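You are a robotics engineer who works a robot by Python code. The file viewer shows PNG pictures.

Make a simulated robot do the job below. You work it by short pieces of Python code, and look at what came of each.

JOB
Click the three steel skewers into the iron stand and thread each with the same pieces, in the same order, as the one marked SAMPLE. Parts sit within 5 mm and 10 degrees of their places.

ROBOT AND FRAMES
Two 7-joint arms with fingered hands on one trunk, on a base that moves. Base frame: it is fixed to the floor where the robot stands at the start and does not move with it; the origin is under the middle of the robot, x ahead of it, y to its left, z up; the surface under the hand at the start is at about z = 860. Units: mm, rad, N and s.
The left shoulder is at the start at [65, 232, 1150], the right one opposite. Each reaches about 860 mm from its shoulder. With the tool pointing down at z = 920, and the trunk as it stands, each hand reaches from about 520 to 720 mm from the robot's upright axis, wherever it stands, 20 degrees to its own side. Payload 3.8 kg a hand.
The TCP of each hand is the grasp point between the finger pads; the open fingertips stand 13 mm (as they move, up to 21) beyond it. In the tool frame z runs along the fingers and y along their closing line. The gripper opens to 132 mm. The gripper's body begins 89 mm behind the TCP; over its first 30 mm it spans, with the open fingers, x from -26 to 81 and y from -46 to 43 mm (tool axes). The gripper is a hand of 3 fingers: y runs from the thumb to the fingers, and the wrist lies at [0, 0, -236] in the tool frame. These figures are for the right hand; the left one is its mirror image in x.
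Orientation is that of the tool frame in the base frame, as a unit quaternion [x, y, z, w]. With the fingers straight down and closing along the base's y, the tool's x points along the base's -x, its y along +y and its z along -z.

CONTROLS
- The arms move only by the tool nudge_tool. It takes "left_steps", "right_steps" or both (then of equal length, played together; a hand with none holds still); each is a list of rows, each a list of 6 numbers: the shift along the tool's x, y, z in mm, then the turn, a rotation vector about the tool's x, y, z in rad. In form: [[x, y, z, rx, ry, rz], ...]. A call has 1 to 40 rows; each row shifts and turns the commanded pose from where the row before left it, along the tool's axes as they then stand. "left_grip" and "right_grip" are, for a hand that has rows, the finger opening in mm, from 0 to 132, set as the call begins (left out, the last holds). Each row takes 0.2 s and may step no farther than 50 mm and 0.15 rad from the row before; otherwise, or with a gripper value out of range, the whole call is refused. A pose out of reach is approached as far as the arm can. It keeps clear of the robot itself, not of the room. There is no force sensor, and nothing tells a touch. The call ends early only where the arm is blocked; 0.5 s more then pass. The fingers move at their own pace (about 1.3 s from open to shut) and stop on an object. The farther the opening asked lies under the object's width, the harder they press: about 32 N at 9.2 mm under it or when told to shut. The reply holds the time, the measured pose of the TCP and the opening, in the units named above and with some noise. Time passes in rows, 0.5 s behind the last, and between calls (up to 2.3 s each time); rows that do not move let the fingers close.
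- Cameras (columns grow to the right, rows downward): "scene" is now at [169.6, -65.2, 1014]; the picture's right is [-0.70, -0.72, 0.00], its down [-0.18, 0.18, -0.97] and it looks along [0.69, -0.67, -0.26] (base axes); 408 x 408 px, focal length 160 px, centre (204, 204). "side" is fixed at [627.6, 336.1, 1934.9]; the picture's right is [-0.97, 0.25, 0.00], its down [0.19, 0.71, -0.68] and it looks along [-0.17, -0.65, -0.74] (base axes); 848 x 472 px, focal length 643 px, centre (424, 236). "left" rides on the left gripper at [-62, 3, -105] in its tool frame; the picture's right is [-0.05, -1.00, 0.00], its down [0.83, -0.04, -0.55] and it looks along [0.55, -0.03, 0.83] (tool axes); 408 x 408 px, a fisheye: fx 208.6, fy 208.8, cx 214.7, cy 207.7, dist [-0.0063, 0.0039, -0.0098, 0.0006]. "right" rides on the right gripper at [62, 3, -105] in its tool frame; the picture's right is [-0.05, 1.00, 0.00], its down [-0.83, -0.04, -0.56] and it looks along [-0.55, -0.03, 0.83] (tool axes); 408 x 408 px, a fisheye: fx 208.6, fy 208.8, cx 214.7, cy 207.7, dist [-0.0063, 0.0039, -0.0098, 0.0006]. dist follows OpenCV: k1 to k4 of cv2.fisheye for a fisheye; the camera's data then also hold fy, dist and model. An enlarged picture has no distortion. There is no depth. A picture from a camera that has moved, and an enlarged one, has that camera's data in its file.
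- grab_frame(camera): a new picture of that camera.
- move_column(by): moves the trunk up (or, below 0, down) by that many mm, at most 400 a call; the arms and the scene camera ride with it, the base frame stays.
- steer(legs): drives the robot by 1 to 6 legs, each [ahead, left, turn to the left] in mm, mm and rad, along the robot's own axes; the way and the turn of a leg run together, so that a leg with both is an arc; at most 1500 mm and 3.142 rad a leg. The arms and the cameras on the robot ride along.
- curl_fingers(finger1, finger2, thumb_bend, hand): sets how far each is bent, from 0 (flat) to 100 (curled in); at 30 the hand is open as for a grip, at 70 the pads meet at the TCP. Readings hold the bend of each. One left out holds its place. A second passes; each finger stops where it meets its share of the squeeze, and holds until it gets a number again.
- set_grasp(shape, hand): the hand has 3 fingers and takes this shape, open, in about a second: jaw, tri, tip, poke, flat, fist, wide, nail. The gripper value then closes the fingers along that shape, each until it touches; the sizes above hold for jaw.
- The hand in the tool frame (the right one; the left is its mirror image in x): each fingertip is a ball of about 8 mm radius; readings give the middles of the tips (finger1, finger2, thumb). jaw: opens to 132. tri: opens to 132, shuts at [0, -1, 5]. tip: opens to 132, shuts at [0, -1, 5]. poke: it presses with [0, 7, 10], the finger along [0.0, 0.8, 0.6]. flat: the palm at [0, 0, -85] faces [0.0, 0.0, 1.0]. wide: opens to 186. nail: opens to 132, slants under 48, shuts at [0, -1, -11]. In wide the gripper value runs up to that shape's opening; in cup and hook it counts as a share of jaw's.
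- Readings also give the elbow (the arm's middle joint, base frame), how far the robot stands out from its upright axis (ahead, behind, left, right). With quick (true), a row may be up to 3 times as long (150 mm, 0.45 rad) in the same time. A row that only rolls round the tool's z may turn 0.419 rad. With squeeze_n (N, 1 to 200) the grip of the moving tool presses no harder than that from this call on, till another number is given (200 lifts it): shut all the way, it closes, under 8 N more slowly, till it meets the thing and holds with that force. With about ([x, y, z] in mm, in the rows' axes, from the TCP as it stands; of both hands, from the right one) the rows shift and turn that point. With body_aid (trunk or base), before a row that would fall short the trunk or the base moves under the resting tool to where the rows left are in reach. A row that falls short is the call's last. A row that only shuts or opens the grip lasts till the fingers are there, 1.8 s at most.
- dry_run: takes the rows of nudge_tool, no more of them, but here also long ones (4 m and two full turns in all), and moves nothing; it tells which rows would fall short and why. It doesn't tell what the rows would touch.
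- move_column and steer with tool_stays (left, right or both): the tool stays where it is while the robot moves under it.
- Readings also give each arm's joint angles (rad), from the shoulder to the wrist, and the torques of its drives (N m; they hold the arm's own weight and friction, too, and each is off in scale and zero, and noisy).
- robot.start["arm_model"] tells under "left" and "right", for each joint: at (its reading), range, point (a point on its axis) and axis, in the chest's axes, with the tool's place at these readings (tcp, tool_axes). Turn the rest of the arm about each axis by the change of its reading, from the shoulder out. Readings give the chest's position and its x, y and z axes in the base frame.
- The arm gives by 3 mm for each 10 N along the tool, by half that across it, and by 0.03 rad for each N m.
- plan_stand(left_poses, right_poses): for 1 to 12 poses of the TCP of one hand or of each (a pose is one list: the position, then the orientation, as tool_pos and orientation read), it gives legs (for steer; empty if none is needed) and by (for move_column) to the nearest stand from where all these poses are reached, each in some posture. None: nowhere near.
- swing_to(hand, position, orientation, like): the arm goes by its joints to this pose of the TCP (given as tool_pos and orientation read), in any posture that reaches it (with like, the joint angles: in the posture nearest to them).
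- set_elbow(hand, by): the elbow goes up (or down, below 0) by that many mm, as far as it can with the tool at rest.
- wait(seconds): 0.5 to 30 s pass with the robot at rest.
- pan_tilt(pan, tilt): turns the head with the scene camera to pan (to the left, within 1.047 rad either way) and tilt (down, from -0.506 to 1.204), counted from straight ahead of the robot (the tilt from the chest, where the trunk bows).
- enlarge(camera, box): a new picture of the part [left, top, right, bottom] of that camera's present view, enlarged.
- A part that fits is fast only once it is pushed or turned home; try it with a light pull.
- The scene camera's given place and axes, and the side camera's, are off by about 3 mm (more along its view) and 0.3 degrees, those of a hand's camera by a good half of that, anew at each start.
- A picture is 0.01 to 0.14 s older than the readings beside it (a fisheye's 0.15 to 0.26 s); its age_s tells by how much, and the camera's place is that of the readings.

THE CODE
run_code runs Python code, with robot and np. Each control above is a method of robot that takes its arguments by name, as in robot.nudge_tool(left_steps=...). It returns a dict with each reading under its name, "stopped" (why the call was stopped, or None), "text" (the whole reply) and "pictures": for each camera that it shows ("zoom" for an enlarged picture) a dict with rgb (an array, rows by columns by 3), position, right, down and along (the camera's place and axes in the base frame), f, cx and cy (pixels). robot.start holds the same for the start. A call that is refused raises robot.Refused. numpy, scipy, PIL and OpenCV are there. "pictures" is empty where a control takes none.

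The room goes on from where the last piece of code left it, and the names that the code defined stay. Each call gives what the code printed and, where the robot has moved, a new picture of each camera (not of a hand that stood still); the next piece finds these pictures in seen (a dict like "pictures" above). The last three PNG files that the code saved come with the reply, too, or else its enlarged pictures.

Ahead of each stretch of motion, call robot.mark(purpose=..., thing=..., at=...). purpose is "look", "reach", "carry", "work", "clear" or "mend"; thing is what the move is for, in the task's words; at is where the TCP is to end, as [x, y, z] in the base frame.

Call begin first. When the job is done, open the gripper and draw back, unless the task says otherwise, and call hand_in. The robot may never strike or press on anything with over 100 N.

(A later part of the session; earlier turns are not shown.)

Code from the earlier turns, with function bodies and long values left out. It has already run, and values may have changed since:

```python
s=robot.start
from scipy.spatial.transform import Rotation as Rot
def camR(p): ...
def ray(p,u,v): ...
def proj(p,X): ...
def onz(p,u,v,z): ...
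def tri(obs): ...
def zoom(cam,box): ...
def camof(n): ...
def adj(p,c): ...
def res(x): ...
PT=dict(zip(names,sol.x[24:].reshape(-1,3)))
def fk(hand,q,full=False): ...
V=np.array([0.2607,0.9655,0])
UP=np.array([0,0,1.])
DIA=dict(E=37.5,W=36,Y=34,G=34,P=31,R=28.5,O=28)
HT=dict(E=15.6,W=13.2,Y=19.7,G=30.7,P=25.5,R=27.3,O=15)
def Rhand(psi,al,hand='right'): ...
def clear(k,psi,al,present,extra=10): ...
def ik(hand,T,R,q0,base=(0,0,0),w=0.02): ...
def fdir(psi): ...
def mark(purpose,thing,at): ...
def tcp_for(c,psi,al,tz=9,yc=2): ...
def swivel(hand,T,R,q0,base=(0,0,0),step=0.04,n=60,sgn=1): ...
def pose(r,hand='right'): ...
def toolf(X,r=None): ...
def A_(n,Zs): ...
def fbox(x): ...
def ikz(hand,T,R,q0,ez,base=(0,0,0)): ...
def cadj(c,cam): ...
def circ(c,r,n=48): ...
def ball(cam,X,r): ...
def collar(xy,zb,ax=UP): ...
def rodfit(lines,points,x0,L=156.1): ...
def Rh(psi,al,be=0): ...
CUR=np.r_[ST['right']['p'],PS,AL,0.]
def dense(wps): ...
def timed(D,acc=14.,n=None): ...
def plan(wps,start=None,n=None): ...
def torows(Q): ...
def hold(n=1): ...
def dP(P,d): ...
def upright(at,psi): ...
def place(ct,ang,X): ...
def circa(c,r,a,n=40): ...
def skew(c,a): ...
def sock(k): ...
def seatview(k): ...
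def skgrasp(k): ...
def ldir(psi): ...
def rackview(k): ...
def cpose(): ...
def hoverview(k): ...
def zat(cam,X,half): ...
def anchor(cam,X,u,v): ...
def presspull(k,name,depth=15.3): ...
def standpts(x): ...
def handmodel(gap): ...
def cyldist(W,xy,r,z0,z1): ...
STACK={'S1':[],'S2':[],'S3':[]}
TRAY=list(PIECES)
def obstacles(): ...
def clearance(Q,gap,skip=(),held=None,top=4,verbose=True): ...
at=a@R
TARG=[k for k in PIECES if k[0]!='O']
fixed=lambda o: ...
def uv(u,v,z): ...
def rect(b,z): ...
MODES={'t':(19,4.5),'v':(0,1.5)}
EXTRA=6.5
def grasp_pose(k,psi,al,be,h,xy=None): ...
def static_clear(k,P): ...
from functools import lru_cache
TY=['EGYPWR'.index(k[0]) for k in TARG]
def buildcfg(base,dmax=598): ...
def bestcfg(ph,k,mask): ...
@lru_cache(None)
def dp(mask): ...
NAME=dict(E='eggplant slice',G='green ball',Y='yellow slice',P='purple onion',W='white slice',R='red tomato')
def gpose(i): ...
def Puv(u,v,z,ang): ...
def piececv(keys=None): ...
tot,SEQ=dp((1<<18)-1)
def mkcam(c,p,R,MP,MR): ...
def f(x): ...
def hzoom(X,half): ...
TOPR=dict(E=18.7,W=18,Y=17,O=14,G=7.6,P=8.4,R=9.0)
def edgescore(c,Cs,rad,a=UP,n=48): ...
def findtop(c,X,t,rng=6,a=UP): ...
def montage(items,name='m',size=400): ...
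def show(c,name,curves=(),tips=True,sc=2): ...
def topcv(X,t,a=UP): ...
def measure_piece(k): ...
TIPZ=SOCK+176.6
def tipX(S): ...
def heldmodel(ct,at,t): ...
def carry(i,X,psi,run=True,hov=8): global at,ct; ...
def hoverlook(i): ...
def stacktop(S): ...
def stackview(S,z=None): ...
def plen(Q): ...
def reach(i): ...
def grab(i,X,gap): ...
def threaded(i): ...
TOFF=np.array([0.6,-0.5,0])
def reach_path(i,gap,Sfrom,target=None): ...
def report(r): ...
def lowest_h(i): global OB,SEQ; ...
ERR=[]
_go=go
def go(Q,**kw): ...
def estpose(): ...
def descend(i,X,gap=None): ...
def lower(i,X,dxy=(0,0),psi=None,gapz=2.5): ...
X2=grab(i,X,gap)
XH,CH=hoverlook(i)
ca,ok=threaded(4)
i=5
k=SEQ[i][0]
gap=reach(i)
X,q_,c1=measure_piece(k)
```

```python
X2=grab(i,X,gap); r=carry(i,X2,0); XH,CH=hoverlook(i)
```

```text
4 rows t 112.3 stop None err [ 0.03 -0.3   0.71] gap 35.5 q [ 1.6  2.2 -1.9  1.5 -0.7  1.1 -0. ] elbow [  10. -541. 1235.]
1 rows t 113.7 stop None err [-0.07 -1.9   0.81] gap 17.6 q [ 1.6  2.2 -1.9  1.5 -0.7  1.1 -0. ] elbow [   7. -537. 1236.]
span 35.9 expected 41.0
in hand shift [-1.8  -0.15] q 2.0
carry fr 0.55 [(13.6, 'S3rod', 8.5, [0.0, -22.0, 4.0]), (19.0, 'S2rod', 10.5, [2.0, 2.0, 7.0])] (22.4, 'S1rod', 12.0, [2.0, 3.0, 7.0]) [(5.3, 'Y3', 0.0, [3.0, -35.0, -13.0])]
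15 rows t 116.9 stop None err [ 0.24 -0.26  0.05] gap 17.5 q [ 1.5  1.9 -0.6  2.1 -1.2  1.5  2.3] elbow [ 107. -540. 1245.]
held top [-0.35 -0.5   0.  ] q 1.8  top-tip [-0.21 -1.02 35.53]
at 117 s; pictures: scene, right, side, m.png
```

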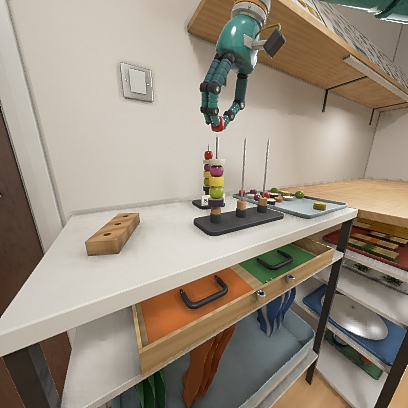

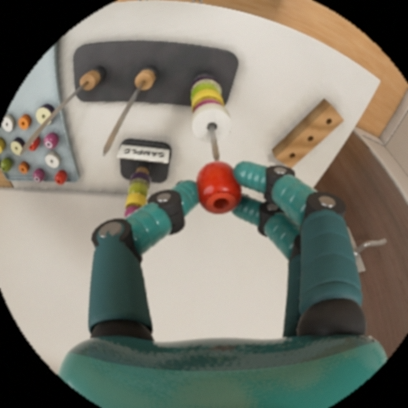

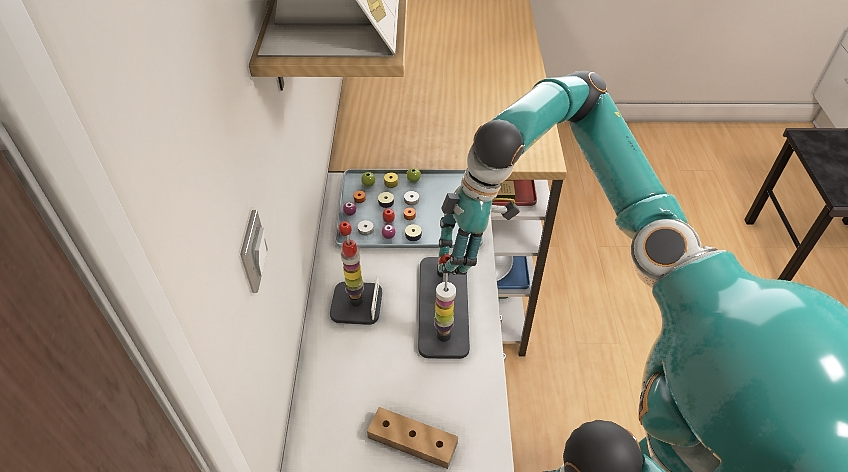

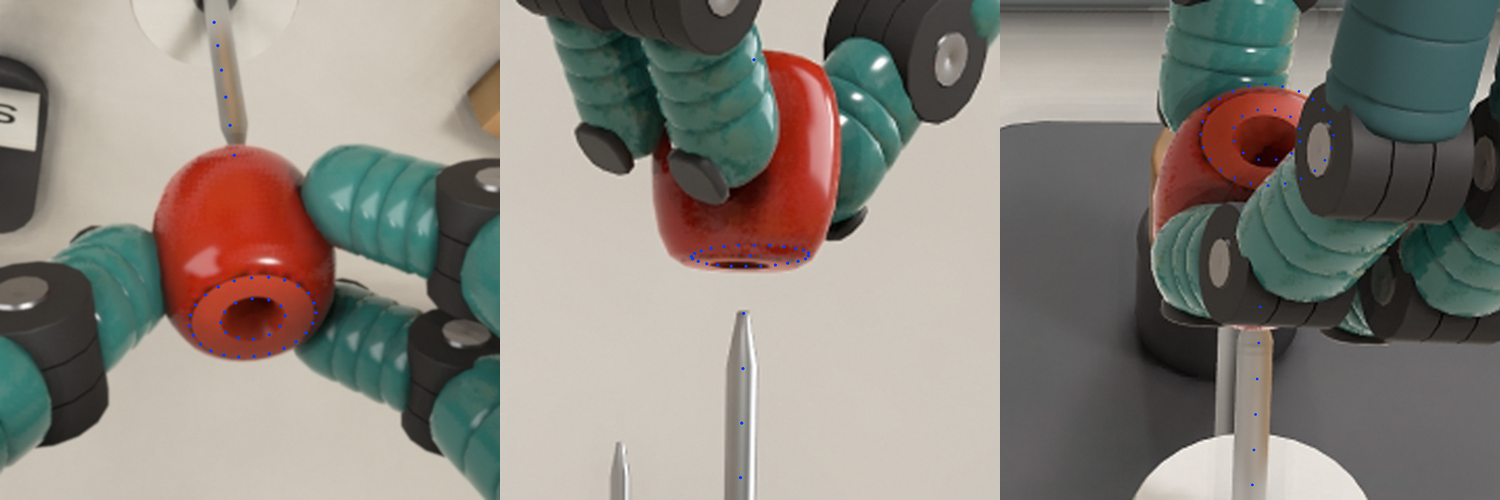

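```python
r=lower(5,XH,dxy=(-0.8,-0.7),gapz=3.5); ca,ok=threaded(5); assert ok
HL=dict(E=[0],W=[0],Y=[11.5,13.5],G=[16.5,18,19.5],P=[14,15.5,17],R=[15,16.5,18])
OB=obstacles(); SC={}; TARG0=TARG; 
def buildcfg(base,dmax=598):
    SH=np.array([65,-232,1150.])+base; out={}
    for k in TARG:
        if k not in TRAY: continue
        rows=[];M=[];F=[];C=[]
        for m in {'E':'t','G':'t','Y':'tv','P':'tv','R':'tv','W':'v'}[k[0]]:
            for psi in np.arange(-55,126,5):
                for hi,h in enumerate(HL[k[0]]):
                    P=grasp_pose(k,psi,*MODES[m],h); wr=P[:3]+Rh(*P[3:])@[0,0,-236]; dist=np.linalg.norm(wr-SH)
                    az=np.degrees(np.arctan2(wr[1]-SH[1],wr[0]-SH[0]))
                    if dist>dmax or dist<280 or psi<az+5: continue
                    key=(k,m,int(psi),h)
                    if key not in SC: SC[key]=static_clear(k,P)
                    d=SC[key]
                    rows.append((m,int(psi),h,round(dist))); M.append([d.get(o,99) for o in TARG]); F.append(min(v for o,v in d.items() if o not in TARG))
                    C.append(max(0,abs(psi-10)-15)*0.012+hi*0.2+(0.4 if (k[0]=='Y' and m=='v') else 0)+max(0,dist-575)*0.01)
        out[k]=(rows,np.array(M),np.array(F),np.array(C))
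    return out
CF=[buildcfg(np.zeros(3),602),buildcfg(np.array([0,-140.,0]))]
def solve(nsw):
    @lru_cache(None)
    def dp(mask):
        n=18-bin(mask).count('1')
        if n==18: return 0,()
        best=(1e9,())
        for j in range(18):
            if mask>>j&1 and TY[j]==n%6:
                k=TARG[j]; c,row,cl=bestcfg(int(n>=nsw),k,mask); r,seq=dp(mask&~(1<<j))
                if c+r<best[0]-1e-9: best=(c+r,((k,row,round(cl,1),'S%d'%(n//6+1)),)+seq)
        return best
    return dp(sum(1<<j for j in range(18) if TARG[j] in TRAY))
for nsw in(6,12):
    tot,sq=solve(nsw); print(nsw,round(tot,2)); print(*sq,sep='\n')
```

```text
clearance [(13.1, 'S2rod', 6.0, [3.0, -48.0, -42.0])]
6 rows t 118.5 stop None err [ 0.33 -0.18  0.05] gap 17.5 q [ 1.3  2.  -0.7  2.2 -1.3  1.3  2.3] elbow [  95. -537. 1248.]
on rod: offset [ 1.15 -0.35] q 1.7 z err 0.0
6 2.08
('E1', ('t', 25, 0, 525), 6.6, 'S2')
('G1', ('t', 5, 16.5, 572), 7.3, 'S2')
('Y3', ('t', -10, 11.5, 338), 8.0, 'S2')
('P1', ('t', 5, 14, 547), 5.6, 'S2')
('W3', ('v', -5, 0, 533), 6.9, 'S2')
('R3', ('t', -5, 15, 511), 6.7, 'S2')
('E3', ('t', 50, 0, 444), 6.4, 'S3')
('G2', ('t', 50, 16.5, 565), 7.3, 'S3')
('Y1', ('t', 30, 11.5, 569), 6.7, 'S3')
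('P2', ('t', 45, 14, 485), 6.4, 'S3')
('W1', ('v', 35, 0, 488), 9.1, 'S3')
('R1', ('t', -5, 15, 444), 26.3, 'S3')
12 4.29
('E3', ('t', 50, 0, 555), 6.4, 'S2')
('G2', ('t', -55, 19.5, 568), 2.8, 'S2')
('Y3', ('t', -10, 11.5, 471), 8.0, 'S2')
('P2', ('t', 35, 14, 576), 4.6, 'S2')
('W1', ('v', 35, 0, 600), 9.1, 'S2')
('R1', ('v', 20, 15, 598), 8.6, 'S2')
('E1', ('t', 25, 0, 525), 8.7, 'S3')
('G1', ('t', 5, 16.5, 572), 7.3, 'S3')
('Y1', ('t', 30, 11.5, 569), 6.7, 'S3')
('P1', ('t', 5, 14, 547), 5.6, 'S3')
('W3', ('v', 25, 0, 535), 8.6, 'S3')
('R3', ('t', -5, 15, 511), 6.7, 'S3')
at 118 s; pictures: scene, right, side, 356_zoom.png
```

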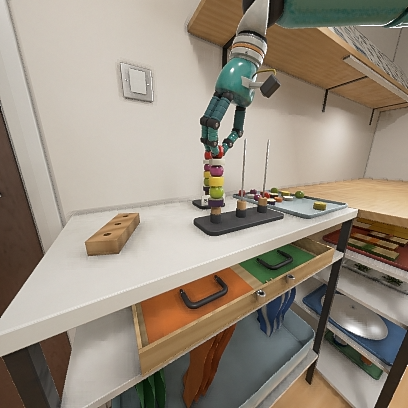

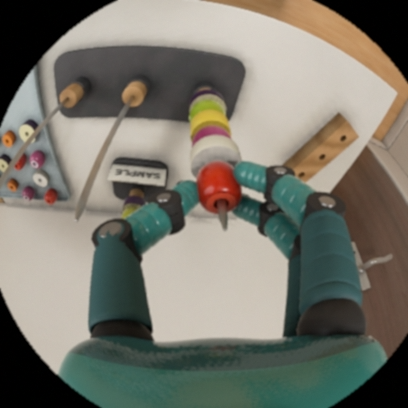

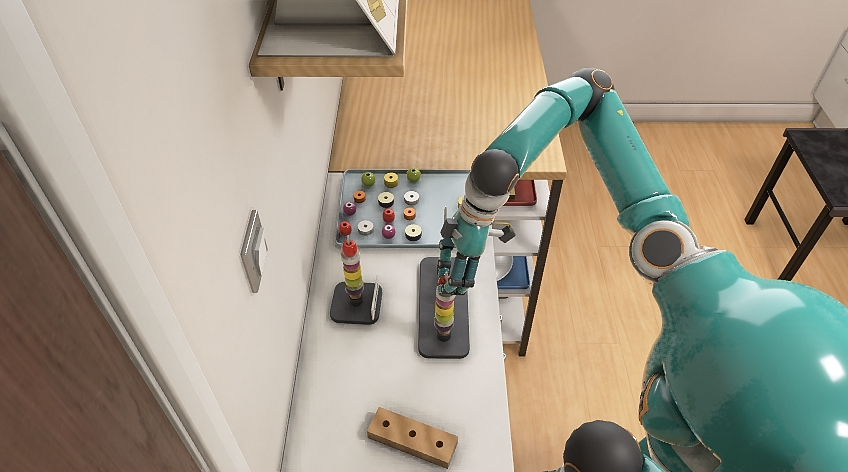

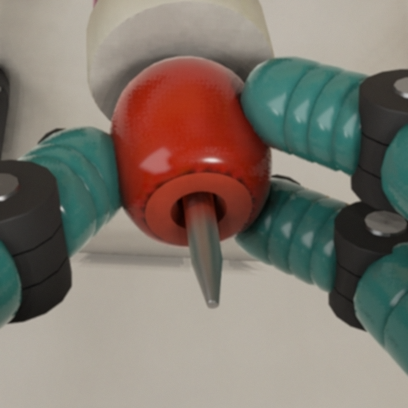

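```python
def coarse(Ps,start=None):
    Q=[CUR if start is None else start]
    for P in Ps: Q.append(np.array(P,float))
    return torows(np.array(Q))
for b in([-25,-145,0],[-10,-130,0]):
    b=np.array(b,float); rel=lambda P: dP(P,-b)
    hov=np.r_[PT['S2'][:2],1095,5,19,4.5]; low=np.r_[PT['S2'][:2],930,5,19,4.5]; bk=dP(low,[-70,10,20])
    hv=np.r_[PT['S2'][:2],1095,0,0,1.5]
    Ps=[hov,low,bk,dP(bk,[-40,-200,0]),grasp_pose('G1',5,19,4.5,16.5),dP(grasp_pose('G1',5,19,4.5,16.5),200*UP),hv,dP(hv,-90*UP),bk,dP(bk,[-40,-200,0]),grasp_pose('G2',50,19,4.5,16.5),grasp_pose('Y1',30,19,4.5,11.5),grasp_pose('Y3',-10,19,4.5,11.5),grasp_pose('W3',-5,0,1.5,0)]
    print(b,robot.dry_run(right_steps=coarse([rel(P) for P in Ps]))['text'].split('\n')[0])
    q,e,pts,mg=ikz('right',low[:3],Rh(*low[3:]),[1.3,1.8,-1.0,2.3,-1.6,1.0,2.45],1210,(b[0],b[1],0)); print(q,e,mg)
    q,e,pts,mg=ikz('right',bk[:3],Rh(*bk[3:]),[1.3,1.8,-1.0,2.3,-1.6,1.0,2.45],1230,(b[0],b[1],0)); print(q,e,mg)
```

```text
[ -25. -145.    0.] right hand would fall short: row 3, 9 (row 3: joint 4 at its end (1 is at the shoulder); short by 8.0 mm and 0.0 rad; another posture of the arm reaches the last pose; with body_aid the robot looks for a place from which the rows are in reach)
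[ 1.65  1.75 -1.29  2.4  -1.68  1.12  2.62] 0.0008811992182167869 0.1105471971521843
[-0.85  1.95  1.29  2.51 -1.61  1.12  2.7 ] 0.10227367866090364 1.4568346529131304e-11
[ -10. -130.    0.] right hand would fall short: row 3, 4, 9, 10 (row 3: joint 4 at its end (1 is at the shoulder); short by 20.0 mm and 0.0 rad; another posture of the arm reaches the last pose; with body_aid the robot looks for a place from which the rows are in reach)
[ 1.41  1.82 -1.06  2.44 -1.66  1.11  2.57] 0.0006388688899040069 0.0777579723450792
[-1.15  1.88  1.56  2.51 -1.6   1.13  2.61] 11.418325353654591 4.440892098500626e-16
at 118 s; pictures: scene, side
```

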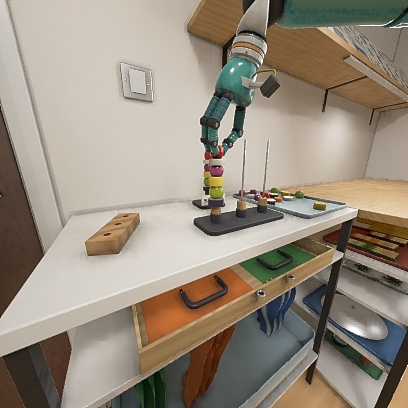

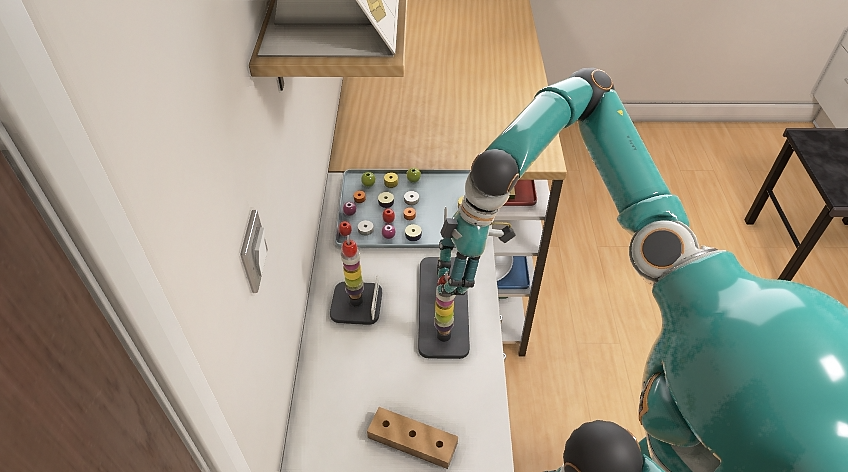

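```python
def fine(Ps):
    Q=[CUR]
    for P in Ps: Q.append(np.array(P,float))
    return torows(np.array(Q))
for b in([-50,-160,0],[-65,-170,0],[-80,-185,0]):
    b=np.array(b,float); rel=lambda P: dP(P,-b)
    for S in('S2','S3'):
        hov=np.r_[PT[S][:2],1095,5,19,4.5]; low=np.r_[PT[S][:2],930,5,19,4.5]; bk=dP(low,[-75,10,20]); hv=np.r_[PT[S][:2],1100,5,0,1.5]
        g1=grasp_pose('G1',5,19,4.5,16.5); y3=grasp_pose('Y3',-10,19,4.5,11.5)
        Ps=[hov,low,bk,dP(bk,[-30,-140,0]),g1,dP(g1,200*UP),hov,low,bk,y3,dP(y3,200*UP),hv,dP(hv,-90*UP),dP(hv,[-75,10,-70]),grasp_pose('W3',-5,0,1.5,0)]
        print(b,S,robot.dry_run(right_steps=coarse([rel(P) for P in Ps]))['text'].split('\n')[0][:200])
    for k,cfg in(('G1',(5,19,4.5,16.5)),('W3',(-5,0,1.5,0)),('Y1',(30,19,4.5,11.5))):
        P=grasp_pose(k,*cfg); q,e,pts,mg=ikz('right',P[:3],Rh(*P[3:]),[1.4,1.8,-1.6,1.0,-0.8,1.0,1.0],1180,(b[0],b[1],0)); print('  ',k,q,round(e),pts[3].round())
```

```text
[ -50. -160.    0.] S2 right hand would fall short: row 9, 10 (row 9: joint 4 at its end (1 is at the shoulder); short by 10.0 mm and 0.0 rad; another posture of the arm reaches the last pose; with body_aid the robot looks 
[ -50. -160.    0.] S3 every row is in reach
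   G1 [ 1.58  1.65 -1.7   0.93 -0.8   1.05  0.94] 0 [ 141. -691. 1180.]
   W3 [ 1.76  1.41 -1.67  1.1  -1.21  1.32  1.67] 0 [ 212. -651. 1180.]
   Y1 [ 1.39  1.73 -1.53  0.99 -0.74  1.17  0.45] 0 [ 112. -702. 1180.]
[ -65. -170.    0.] S2 every row is in reach
[ -65. -170.    0.] S3 every row is in reach
   G1 [ 1.63  1.61 -1.76  0.91 -0.79  1.04  0.96] 0 [ 139. -696. 1180.]
   W3 [ 1.79  1.35 -1.72  1.04 -1.17  1.31  1.66] 0 [ 212. -648. 1180.]
   Y1 [ 1.47  1.7  -1.6   0.98 -0.74  1.16  0.48] 0 [ 108. -708. 1180.]
[ -80. -185.    0.] S2 every row is in reach
[ -80. -185.    0.] S3 every row is in reach
   G1 [ 1.66  1.58 -1.78  0.91 -0.81  1.03  1.  ] 0 [ 133. -706. 1180.]
   W3 [ 1.82  1.29 -1.76  0.99 -1.14  1.31  1.66] 0 [ 212. -650. 1180.]
   Y1 [ 1.52  1.68 -1.62  1.   -0.77  1.15  0.53] 0 [ 101. -720. 1180.]
at 118 s; pictures: scene, side
```

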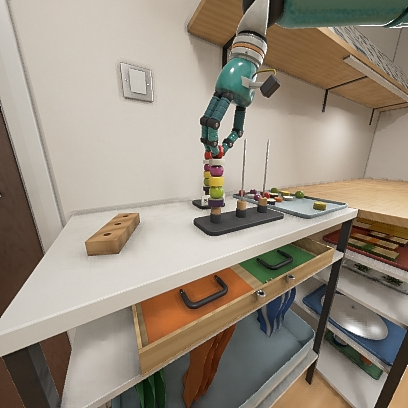

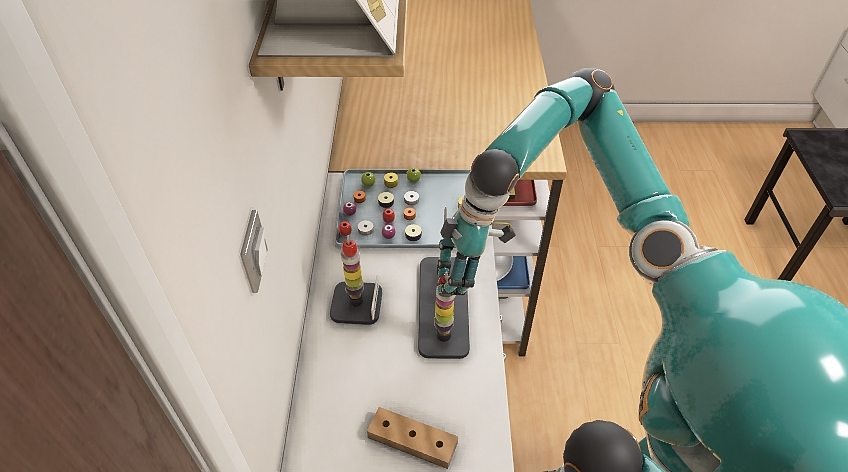

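```python
print('dark table foot',onz(P_['side'] if False else s['pictures']['side'],750,222,0),onz(s['pictures']['side'],785,280,0))
CF=[None,buildcfg(np.array([-70,-175.,0]))]; tot,sq=solve(6); SEQ=list(SEQ[:6])+list(sq); print(*sq,sep='\n')
up=np.r_[CUR[:2]-8*fdir(0)[:2],1106,CUR[3:]]
Q=plan([(dP(CUR,15*UP-4*fdir(0)),8,15),(up,0,30)]); cl=clearance(Q,44,top=3); assert cl[0][0]>3
mark('clear',NAME['R'],up[:3]); r=go(Q,grip=44,pre=2)
assert r['right_finger_gap']>38
mark('reach',NAME['E'],up[:3]+[-70,-175,0])
r=robot.steer(legs=[[-70,-175,0]]); LAST=r
print(r['stopped'],r['time'],r['robot x, y, heading'],r['right_tool_pos'],r['right_orientation'],r['chest position'],r['left_tool_pos'])
```

```text
dark table foot [-1157.32 -1115.05     0.  ] [-1106.73  -809.07     0.  ]
('E1', ('t', 25, 0, 544), 6.6, 'S2')
('G1', ('t', -5, 16.5, 576), 6.5, 'S2')
('Y3', ('t', -10, 11.5, 339), 8.0, 'S2')
('P1', ('t', 5, 14, 577), 5.6, 'S2')
('W3', ('v', -5, 0, 574), 6.9, 'S2')
('R3', ('t', -5, 15, 550), 6.7, 'S2')
('E3', ('t', 50, 0, 472), 6.4, 'S3')
('G2', ('t', 50, 16.5, 571), 7.3, 'S3')
('Y1', ('t', 30, 11.5, 580), 6.7, 'S3')
('P2', ('t', 45, 14, 516), 6.4, 'S3')
('W1', ('v', 35, 0, 512), 9.1, 'S3')
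('R1', ('t', -5, 15, 472), 26.3, 'S3')
clearance [(7.7, 'S1R2', 0.5, [-12.0, 30.0, 5.0]), (10.0, 'S2rod', 0.0, [3.0, -51.0, -42.0]), (13.8, 'S1W2', 0.0, [12.0, 30.0, 5.0])]
7 rows t 121.1 stop None err [ 0.03 -0.58  0.4 ] gap 43.2 q [ 1.4  2.  -0.6  2.1 -1.2  1.5  2.3] elbow [  97. -538. 1246.]
None 123.3 [-69.8, -173.8, -0.002] [333.0, -515.5, 1106.5] [0.004, 0.985, 0.038, 0.167] [-47.3, -172.3, 1128.0] [329.4, -42.7, 1104.1]
at 123 s; pictures: scene, right, left, side
```

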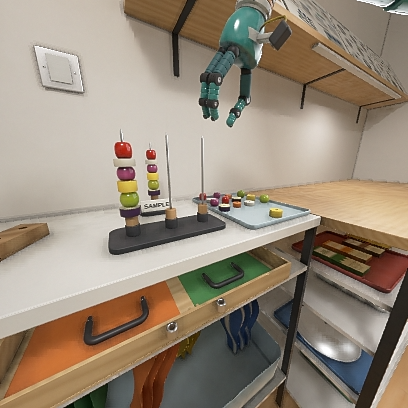

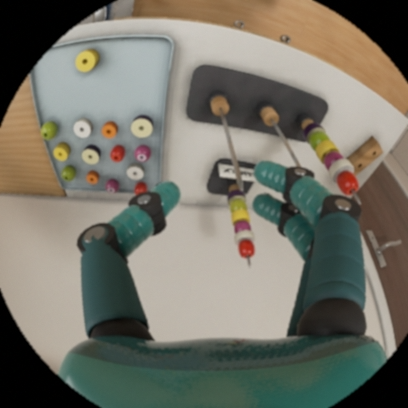

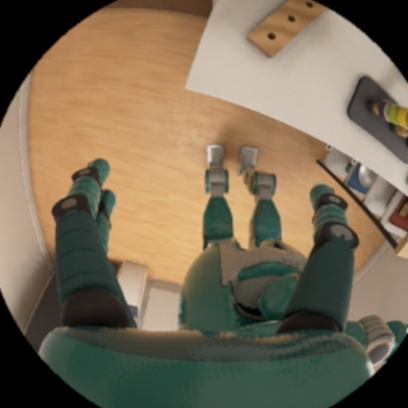

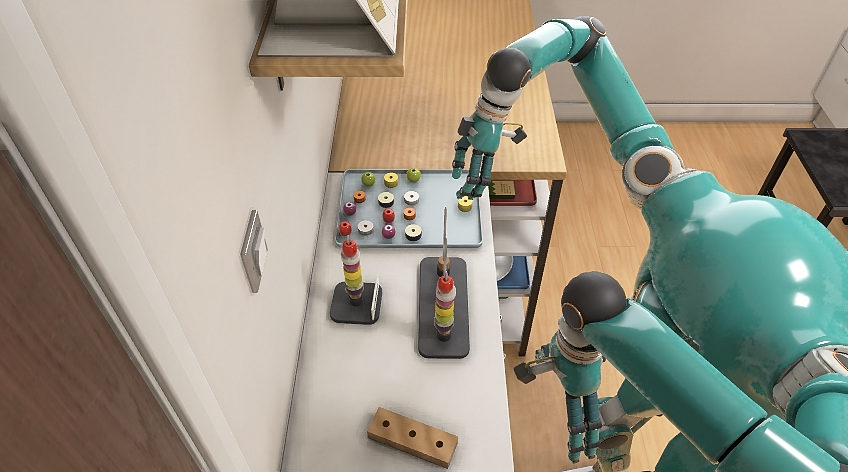

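```python
print('expected',CUR[:3]+[-70,-175,0]); Rm=Rot.from_quat(LAST['right_orientation']).as_matrix(); print(np.degrees(Rot.from_matrix(Rm@Rh(*CUR[3:]).T).as_rotvec()))
CUR[:3]=[333.0,-515.6,1106.2]; CUR[3]+=-0.1; ERR=[]
for k in('E1','E3','Y3','W1','Y1','P2'):
    c=hzoom(PT[k],26); X,q_=findtop(c,PT[k],k[0]); print(k,(X-PT[k])[:2],round(q_,1))
rods=[tipX(S)-np.outer(np.linspace(0,156,8),UP) for S in('S1','S2','S3')]
ca=cadj(zoom('scene',[105,120,225,240]),'scene'); cb=hzoom(tipX('S3')-70*UP+30*V,62); cc=zat('side',tipX('S2')-10*UP,42)
montage([(ca,rods,0),(cb,rods,0),(cc,rods,0)],size=600)
```

```text
expected [ 332.17 -518.52 1106.  ]
[-0.13 -0.26  0.26]
E1 [0.7  4.65] 3.8
E3 [1.35 3.65] 4.0
Y3 [1.5  4.65] 2.9
W1 [0.5  4.15] 3.5
Y1 [0.5 4.5] 3.2
P2 [0.7  3.65] 2.0
at 123 s; pictures: m.png
```

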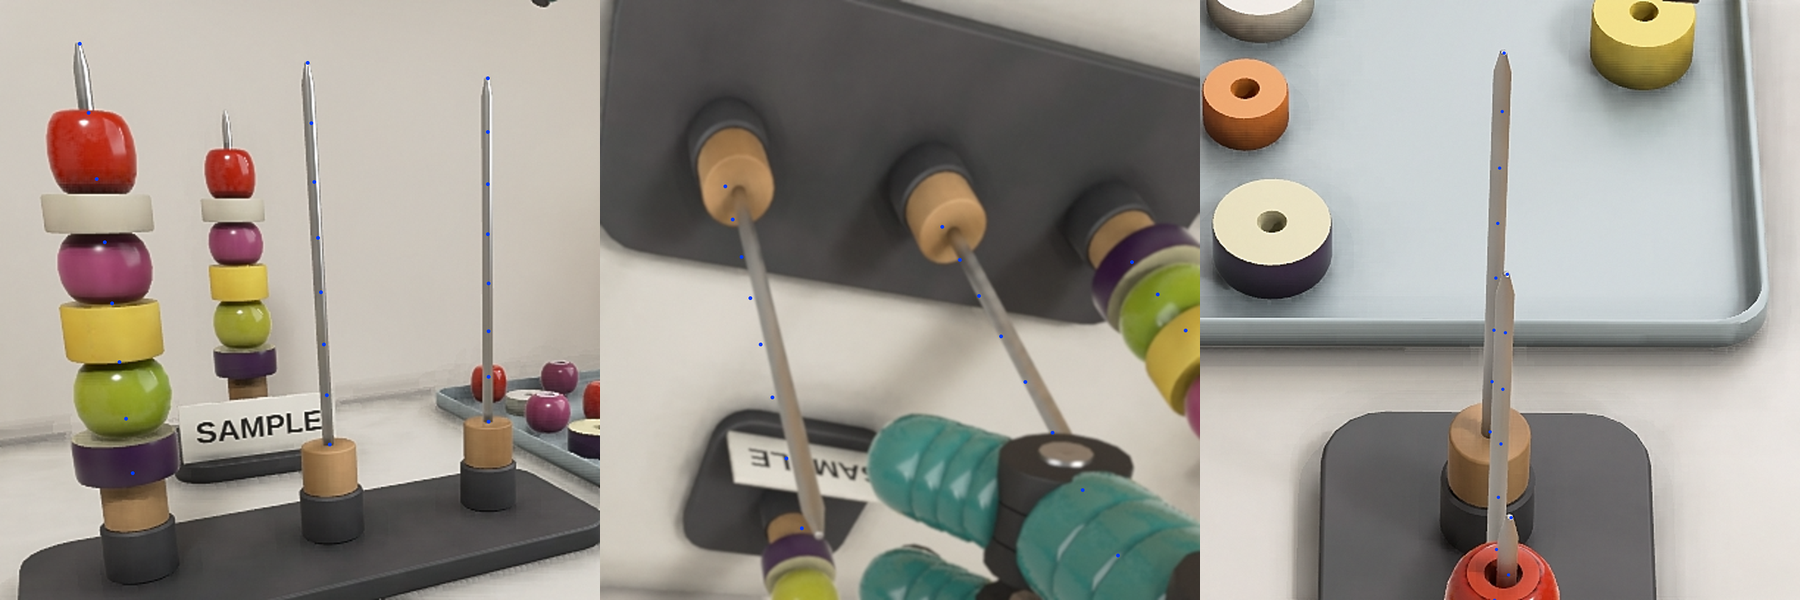

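```python
CUR[:3]=[332.4,-517.8,1106.1]; CUR[3]+=0.15
i=6; k=SEQ[i][0]; G=dP(gpose(i),TOFF); pre=G.copy(); pre[2]=926
w1=np.r_[CUR[:3]+[15,-105,-5],12,19,4.5]
Q=plan([(w1,(60,70),45),(dP(pre,25*UP),(40,15),45),(pre,0,20)]); cl=clearance(Q,44,top=2); assert cl[0][0]>12
mark('reach',NAME['E'],G[:3]); r=go(Q,post=2); gap=44
X,q_,c1=measure_piece(k); montage([(c1,topcv(X,k[0]),0)])
```

```text
clearance [(30.1, 'G1', 11.0, [0.0, -30.0, 4.0]), (30.6, 'R1', 11.0, [-12.0, 30.0, 5.0])]
13 rows t 126.0 stop None err [2.48 0.51 1.  ] gap 43.2 q [ 1.2  1.7 -1.   1.2 -1.1  1.2  0.9] elbow [  90. -716. 1177.]
E1 found at offset [-2.2   0.05] quality 3.2
at 126 s; pictures: scene, right, side, m.png
```

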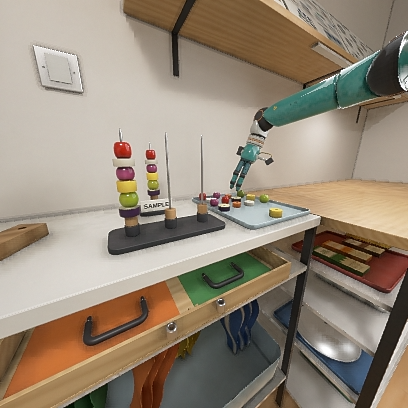

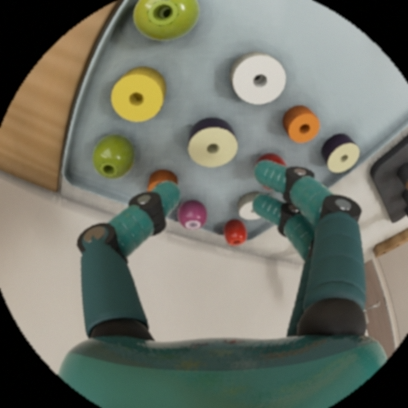

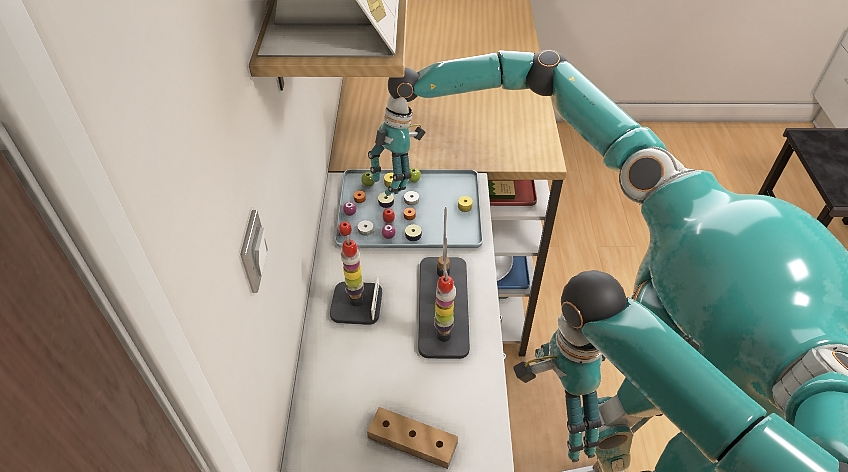

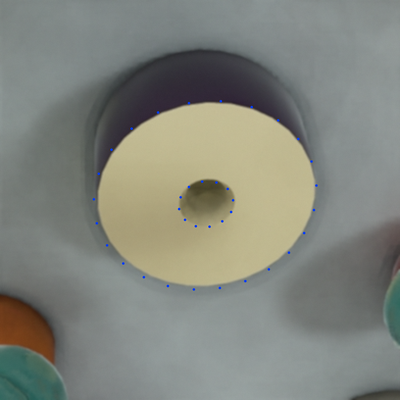

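```python
CUR[:3]+=[2.0,0.2,0.3]; ERR=[]; TOPR['E']=18.4
X,q_,c1=measure_piece(k)
for psi in(0,5,10,15):
    P=np.r_[PT['S2'][:2],932,psi,19,4.5]; print(psi,[x[:2] for x in clearance(np.array([dP(P,160*UP),P,dP(P,20*UP-70*fdir(psi)+8*ldir(psi))]),42,skip=['S2rod','S2col','S2sock'],verbose=False)[:3]])
X2=grab(i,X,gap); r=carry(i,X2,3); XH,CH=hoverlook(i)
```

```text
E1 found at offset [-0.35  0.5 ] quality 4.1
0 [(8.5, 'S1W2'), (9.4, 'S1Y2'), (10.8, 'S1G3')]
5 [(9.9, 'S3rod'), (10.2, 'S1W2'), (11.2, 'S1G3')]
10 [(8.1, 'S3rod'), (11.3, 'S1W2'), (12.3, 'S1G3')]
15 [(5.9, 'S3rod'), (13.0, 'S1W2'), (14.0, 'S1G3')]
5 rows t 127.6 stop None err [-0.47  0.61  0.36] gap 43.6 q [ 1.1  1.7 -1.1  1.2 -1.   1.1  0.9] elbow [  90. -721. 1171.]
1 rows t 128.7 stop None err [-0.47  0.81  0.06] gap 29.7 q [ 1.1  1.7 -1.1  1.2 -1.   1.1  0.9] elbow [  91. -720. 1168.]
span 47.5 expected 50.7
in hand shift [-0.65  0.  ] q 2.8
carry fr 0.70 [(12.2, 'S3rod', 8.5, [15.0, 41.0, -10.0]), (46.5, 'S1rod', 13.0, [-15.0, 41.0, -10.0])] (17.9, 'S2rod', 11.0, [12.0, 27.0, 5.0]) [(2.8, 'R1', 0.0, [-15.0, 41.0, -10.0])]
14 rows t 132.0 stop None err [-3.57  0.53 -1.17] gap 29.7 q [ 1.7  1.5 -0.8  2.1 -1.4  1.6  2.6] elbow [ 159. -678. 1213.]
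held top [0.35 0.5  0.  ] q 2.8  top-tip [-0.7   0.95 23.51]
at 132 s; pictures: scene, right, side, m.png
```

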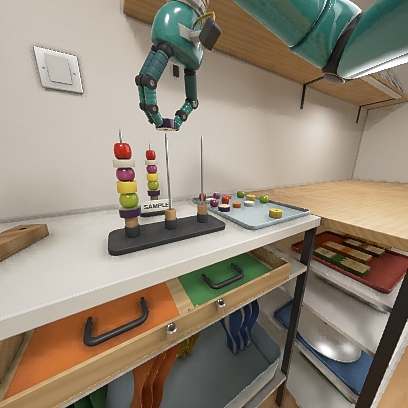

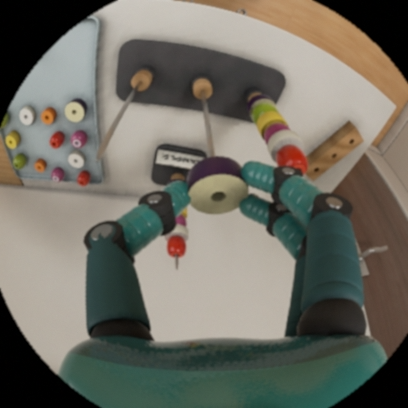

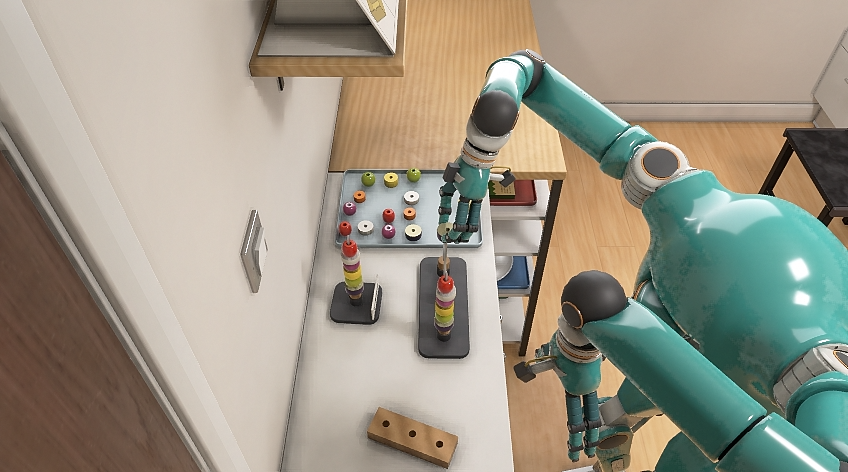

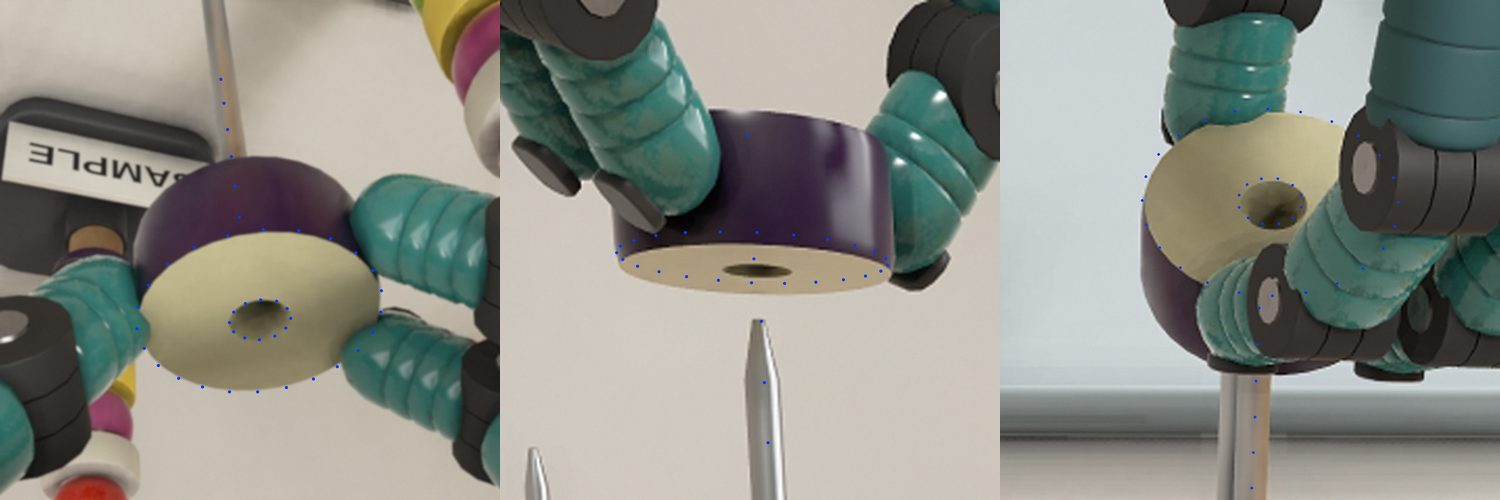

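```python
r=lower(6,XH,dxy=(0.9,0.6)); ca,ok=threaded(6); assert ok
i=7; k=SEQ[i][0]; lowest_h(i); gap=reach(i)
X,q_,c1=measure_piece(k)
montage([(ca,[],0),(stackview('S2'),[],0),(c1,topcv(X,k[0]),0)])
```

```text
clearance [(11.1, 'S3rod', 5.1, [3.0, -49.0, -42.0])]
11 rows t 134.6 stop None err [-2.57  0.38 -0.77] gap 29.7 q [ 1.4  1.5 -0.9  2.3 -1.7  1.3  2.7] elbow [ 149. -698. 1157.]
on rod: offset [1.35 0.65] q 2.6 z err -0.8
('G1', ('t', -5, 16.35, 576), 6.4, 'S2')
reach [(8.9, 'S3rod', 1.2), (18.8, 'G1', 12.0), (3.7, 'S2E1', 0.0)]
19 rows t 139.2 stop None err [-1.34 -0.18  1.4 ] gap 39.6 q [ 1.3  1.7 -1.1  1.  -1.2  1.2  1.3] elbow [ 109. -711. 1170.]
G1 found at offset [-1.85  1.  ] quality 2.0
at 139 s; pictures: scene, right, side, m.png
```

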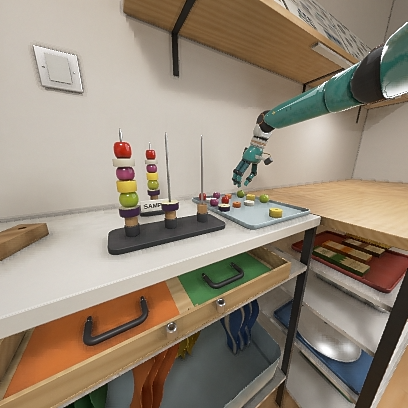

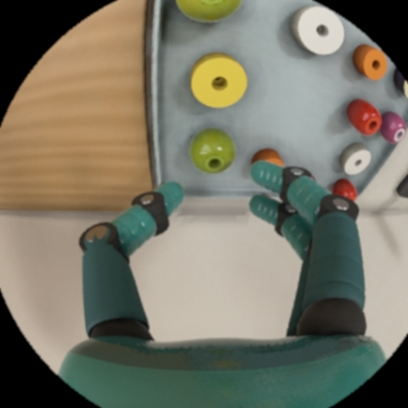

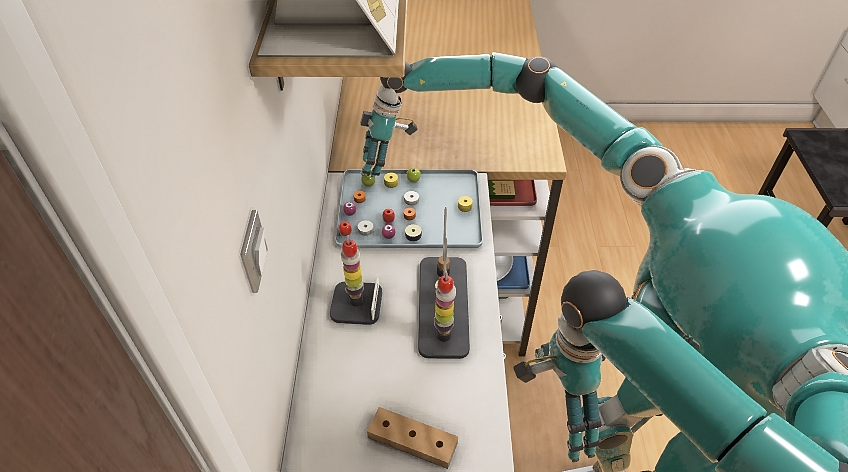

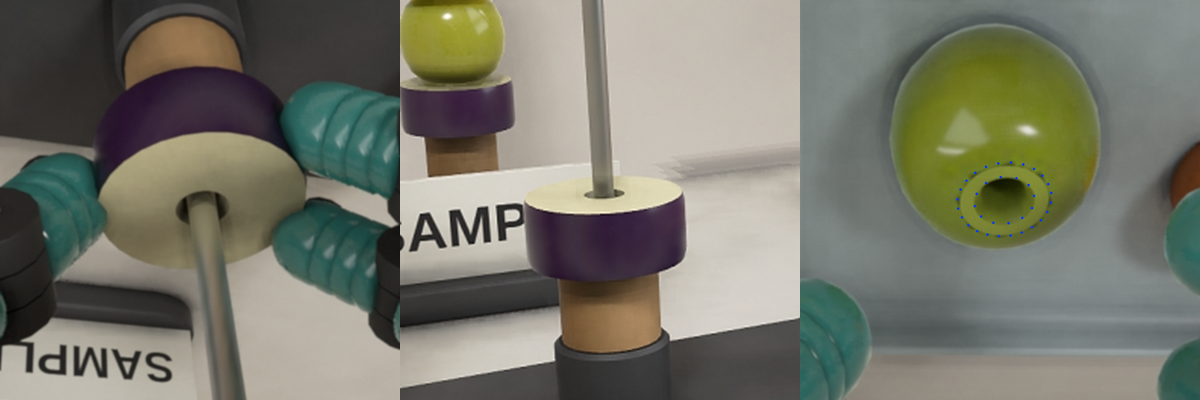

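```python
X2=grab(i,X,gap); r=carry(i,X2,3); XH,CH=hoverlook(i)
```

```text
4 rows t 140.4 stop None err [0.42 1.39 0.71] gap 39.6 q [ 1.2  1.6 -1.1  1.  -1.2  1.1  1.3] elbow [ 114. -712. 1155.]
1 rows t 141.5 stop None err [0.12 1.19 1.01] gap 26.3 q [ 1.2  1.6 -1.1  1.  -1.2  1.1  1.3] elbow [ 112. -711. 1156.]
span 42.7 expected 46.9
in hand shift [0.35 1.  ] q 2.0
carry fr 0.70 [(28.0, 'S3rod', 11.6, [3.0, 2.0, 5.0]), (51.2, 'S1rod', 15.0, [-12.0, 32.0, -2.0])] (21.9, 'S2rod', 13.0, [12.0, 25.0, 5.0]) [(9.1, 'O1', 0.0, [-12.0, 29.0, 1.0])]
16 rows t 144.9 stop None err [-3.54 -1.02 -1.38] gap 25.1 q [ 1.8  1.5 -0.8  2.1 -1.4  1.6  2.6] elbow [ 158. -678. 1214.]
held top [1. 0. 0.] q 1.8  top-tip [ 0.24  0.24 38.85]
at 145 s; pictures: scene, right, side, m.png
```

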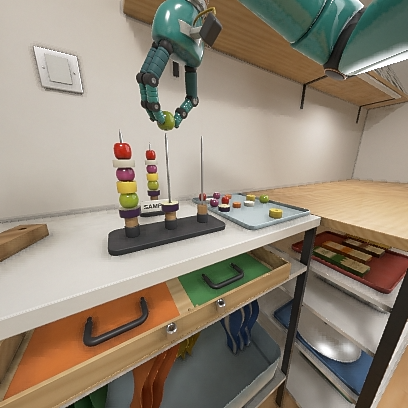

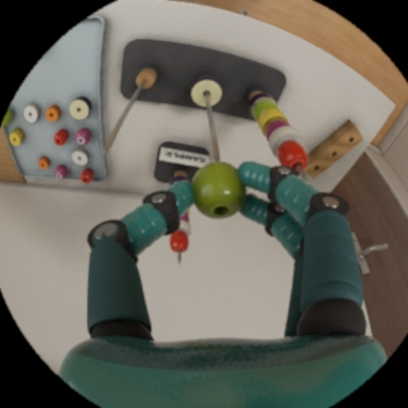

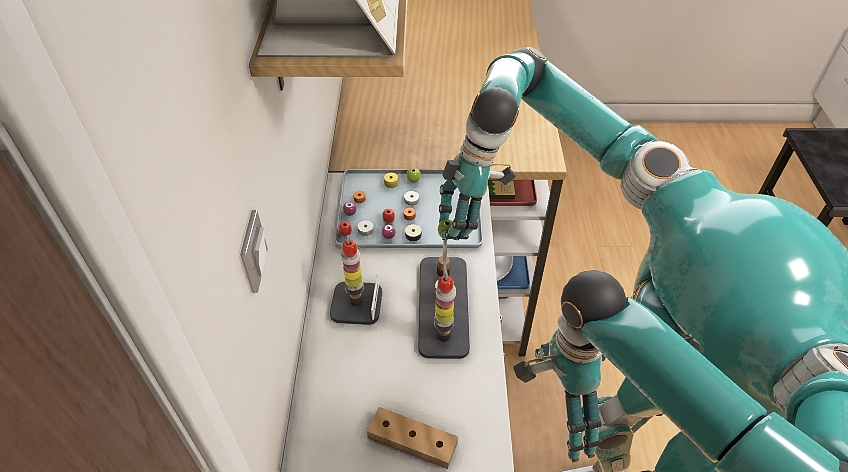

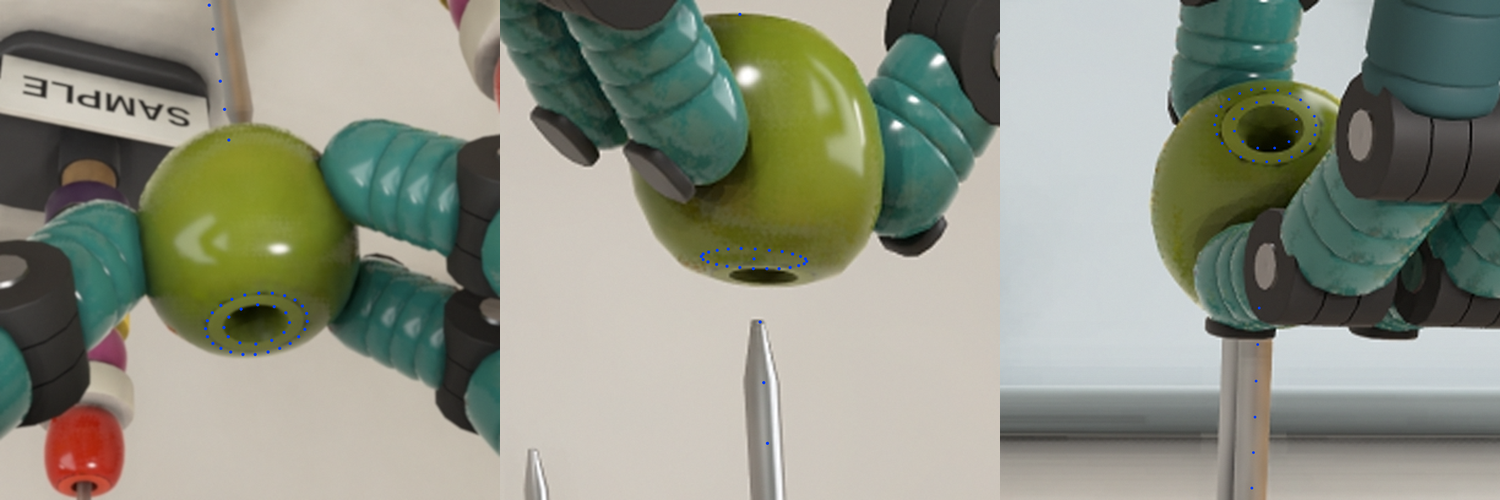

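```python
def lower(i,X,move=(0,0),gapz=3.0):
    k,cfg,_,S=SEQ[i]; t=k[0]; zb=X[2]-HT[t]
    B=dP(CUR,[move[0],move[1],0]); P1=dP(B,(TIPZ+3.5-zb)*UP); P2=dP(B,(TIPZ-9-zb)*UP); P4=dP(B,(stacktop(S)+gapz-zb)*UP); P3=dP(P4,8*UP)
    Q=plan([(P1,0,7),(P2,0,7),(P3,0,22),(P4,0,8)])
    cl=clearance(Q,DIA[t],skip=[S+'rod',S+'col',S+'sock']+[S+x for x in STACK[S]],top=1); assert cl[0][0]>4
    mark('carry',NAME[t]+' down the skewer',P4[:3]); r=go(Q); STACK[S].append(k); return r
r=lower(7,XH,move=(1.85,0.3),gapz=4); ca,ok=threaded(7); assert ok
i=8; k=SEQ[i][0]; gap=reach(i)
X,q_,c1=measure_piece(k)
montage([(ca,[],0),(stackview('S2'),[],0),(c1,topcv(X,k[0]),0)])
```

```text
clearance [(11.5, 'S3rod', 5.2, [3.0, -49.0, -42.0])]
10 rows t 147.4 stop None err [-3.29 -0.92 -0.03] gap 25.1 q [ 1.5  1.5 -1.   2.3 -1.7  1.3  2.7] elbow [ 150. -694. 1174.]
on rod: offset [4.15 0.65] q 1.9 z err -0.0
reach [(8.5, 'S3rod', 1.2), (18.3, 'S2G1', 0.2), (3.5, 'S2G1', 0.1)]
15 rows t 151.5 stop None err [-2.78 -0.66 -1.3 ] gap 39.7 q [ 1.3  2.4 -1.4  2.2 -1.3  0.7  1.9] elbow [ -84. -682. 1289.]
Y3 found at offset [0.7 1. ] quality 3.3
at 151 s; pictures: scene, right, side, m.png
```

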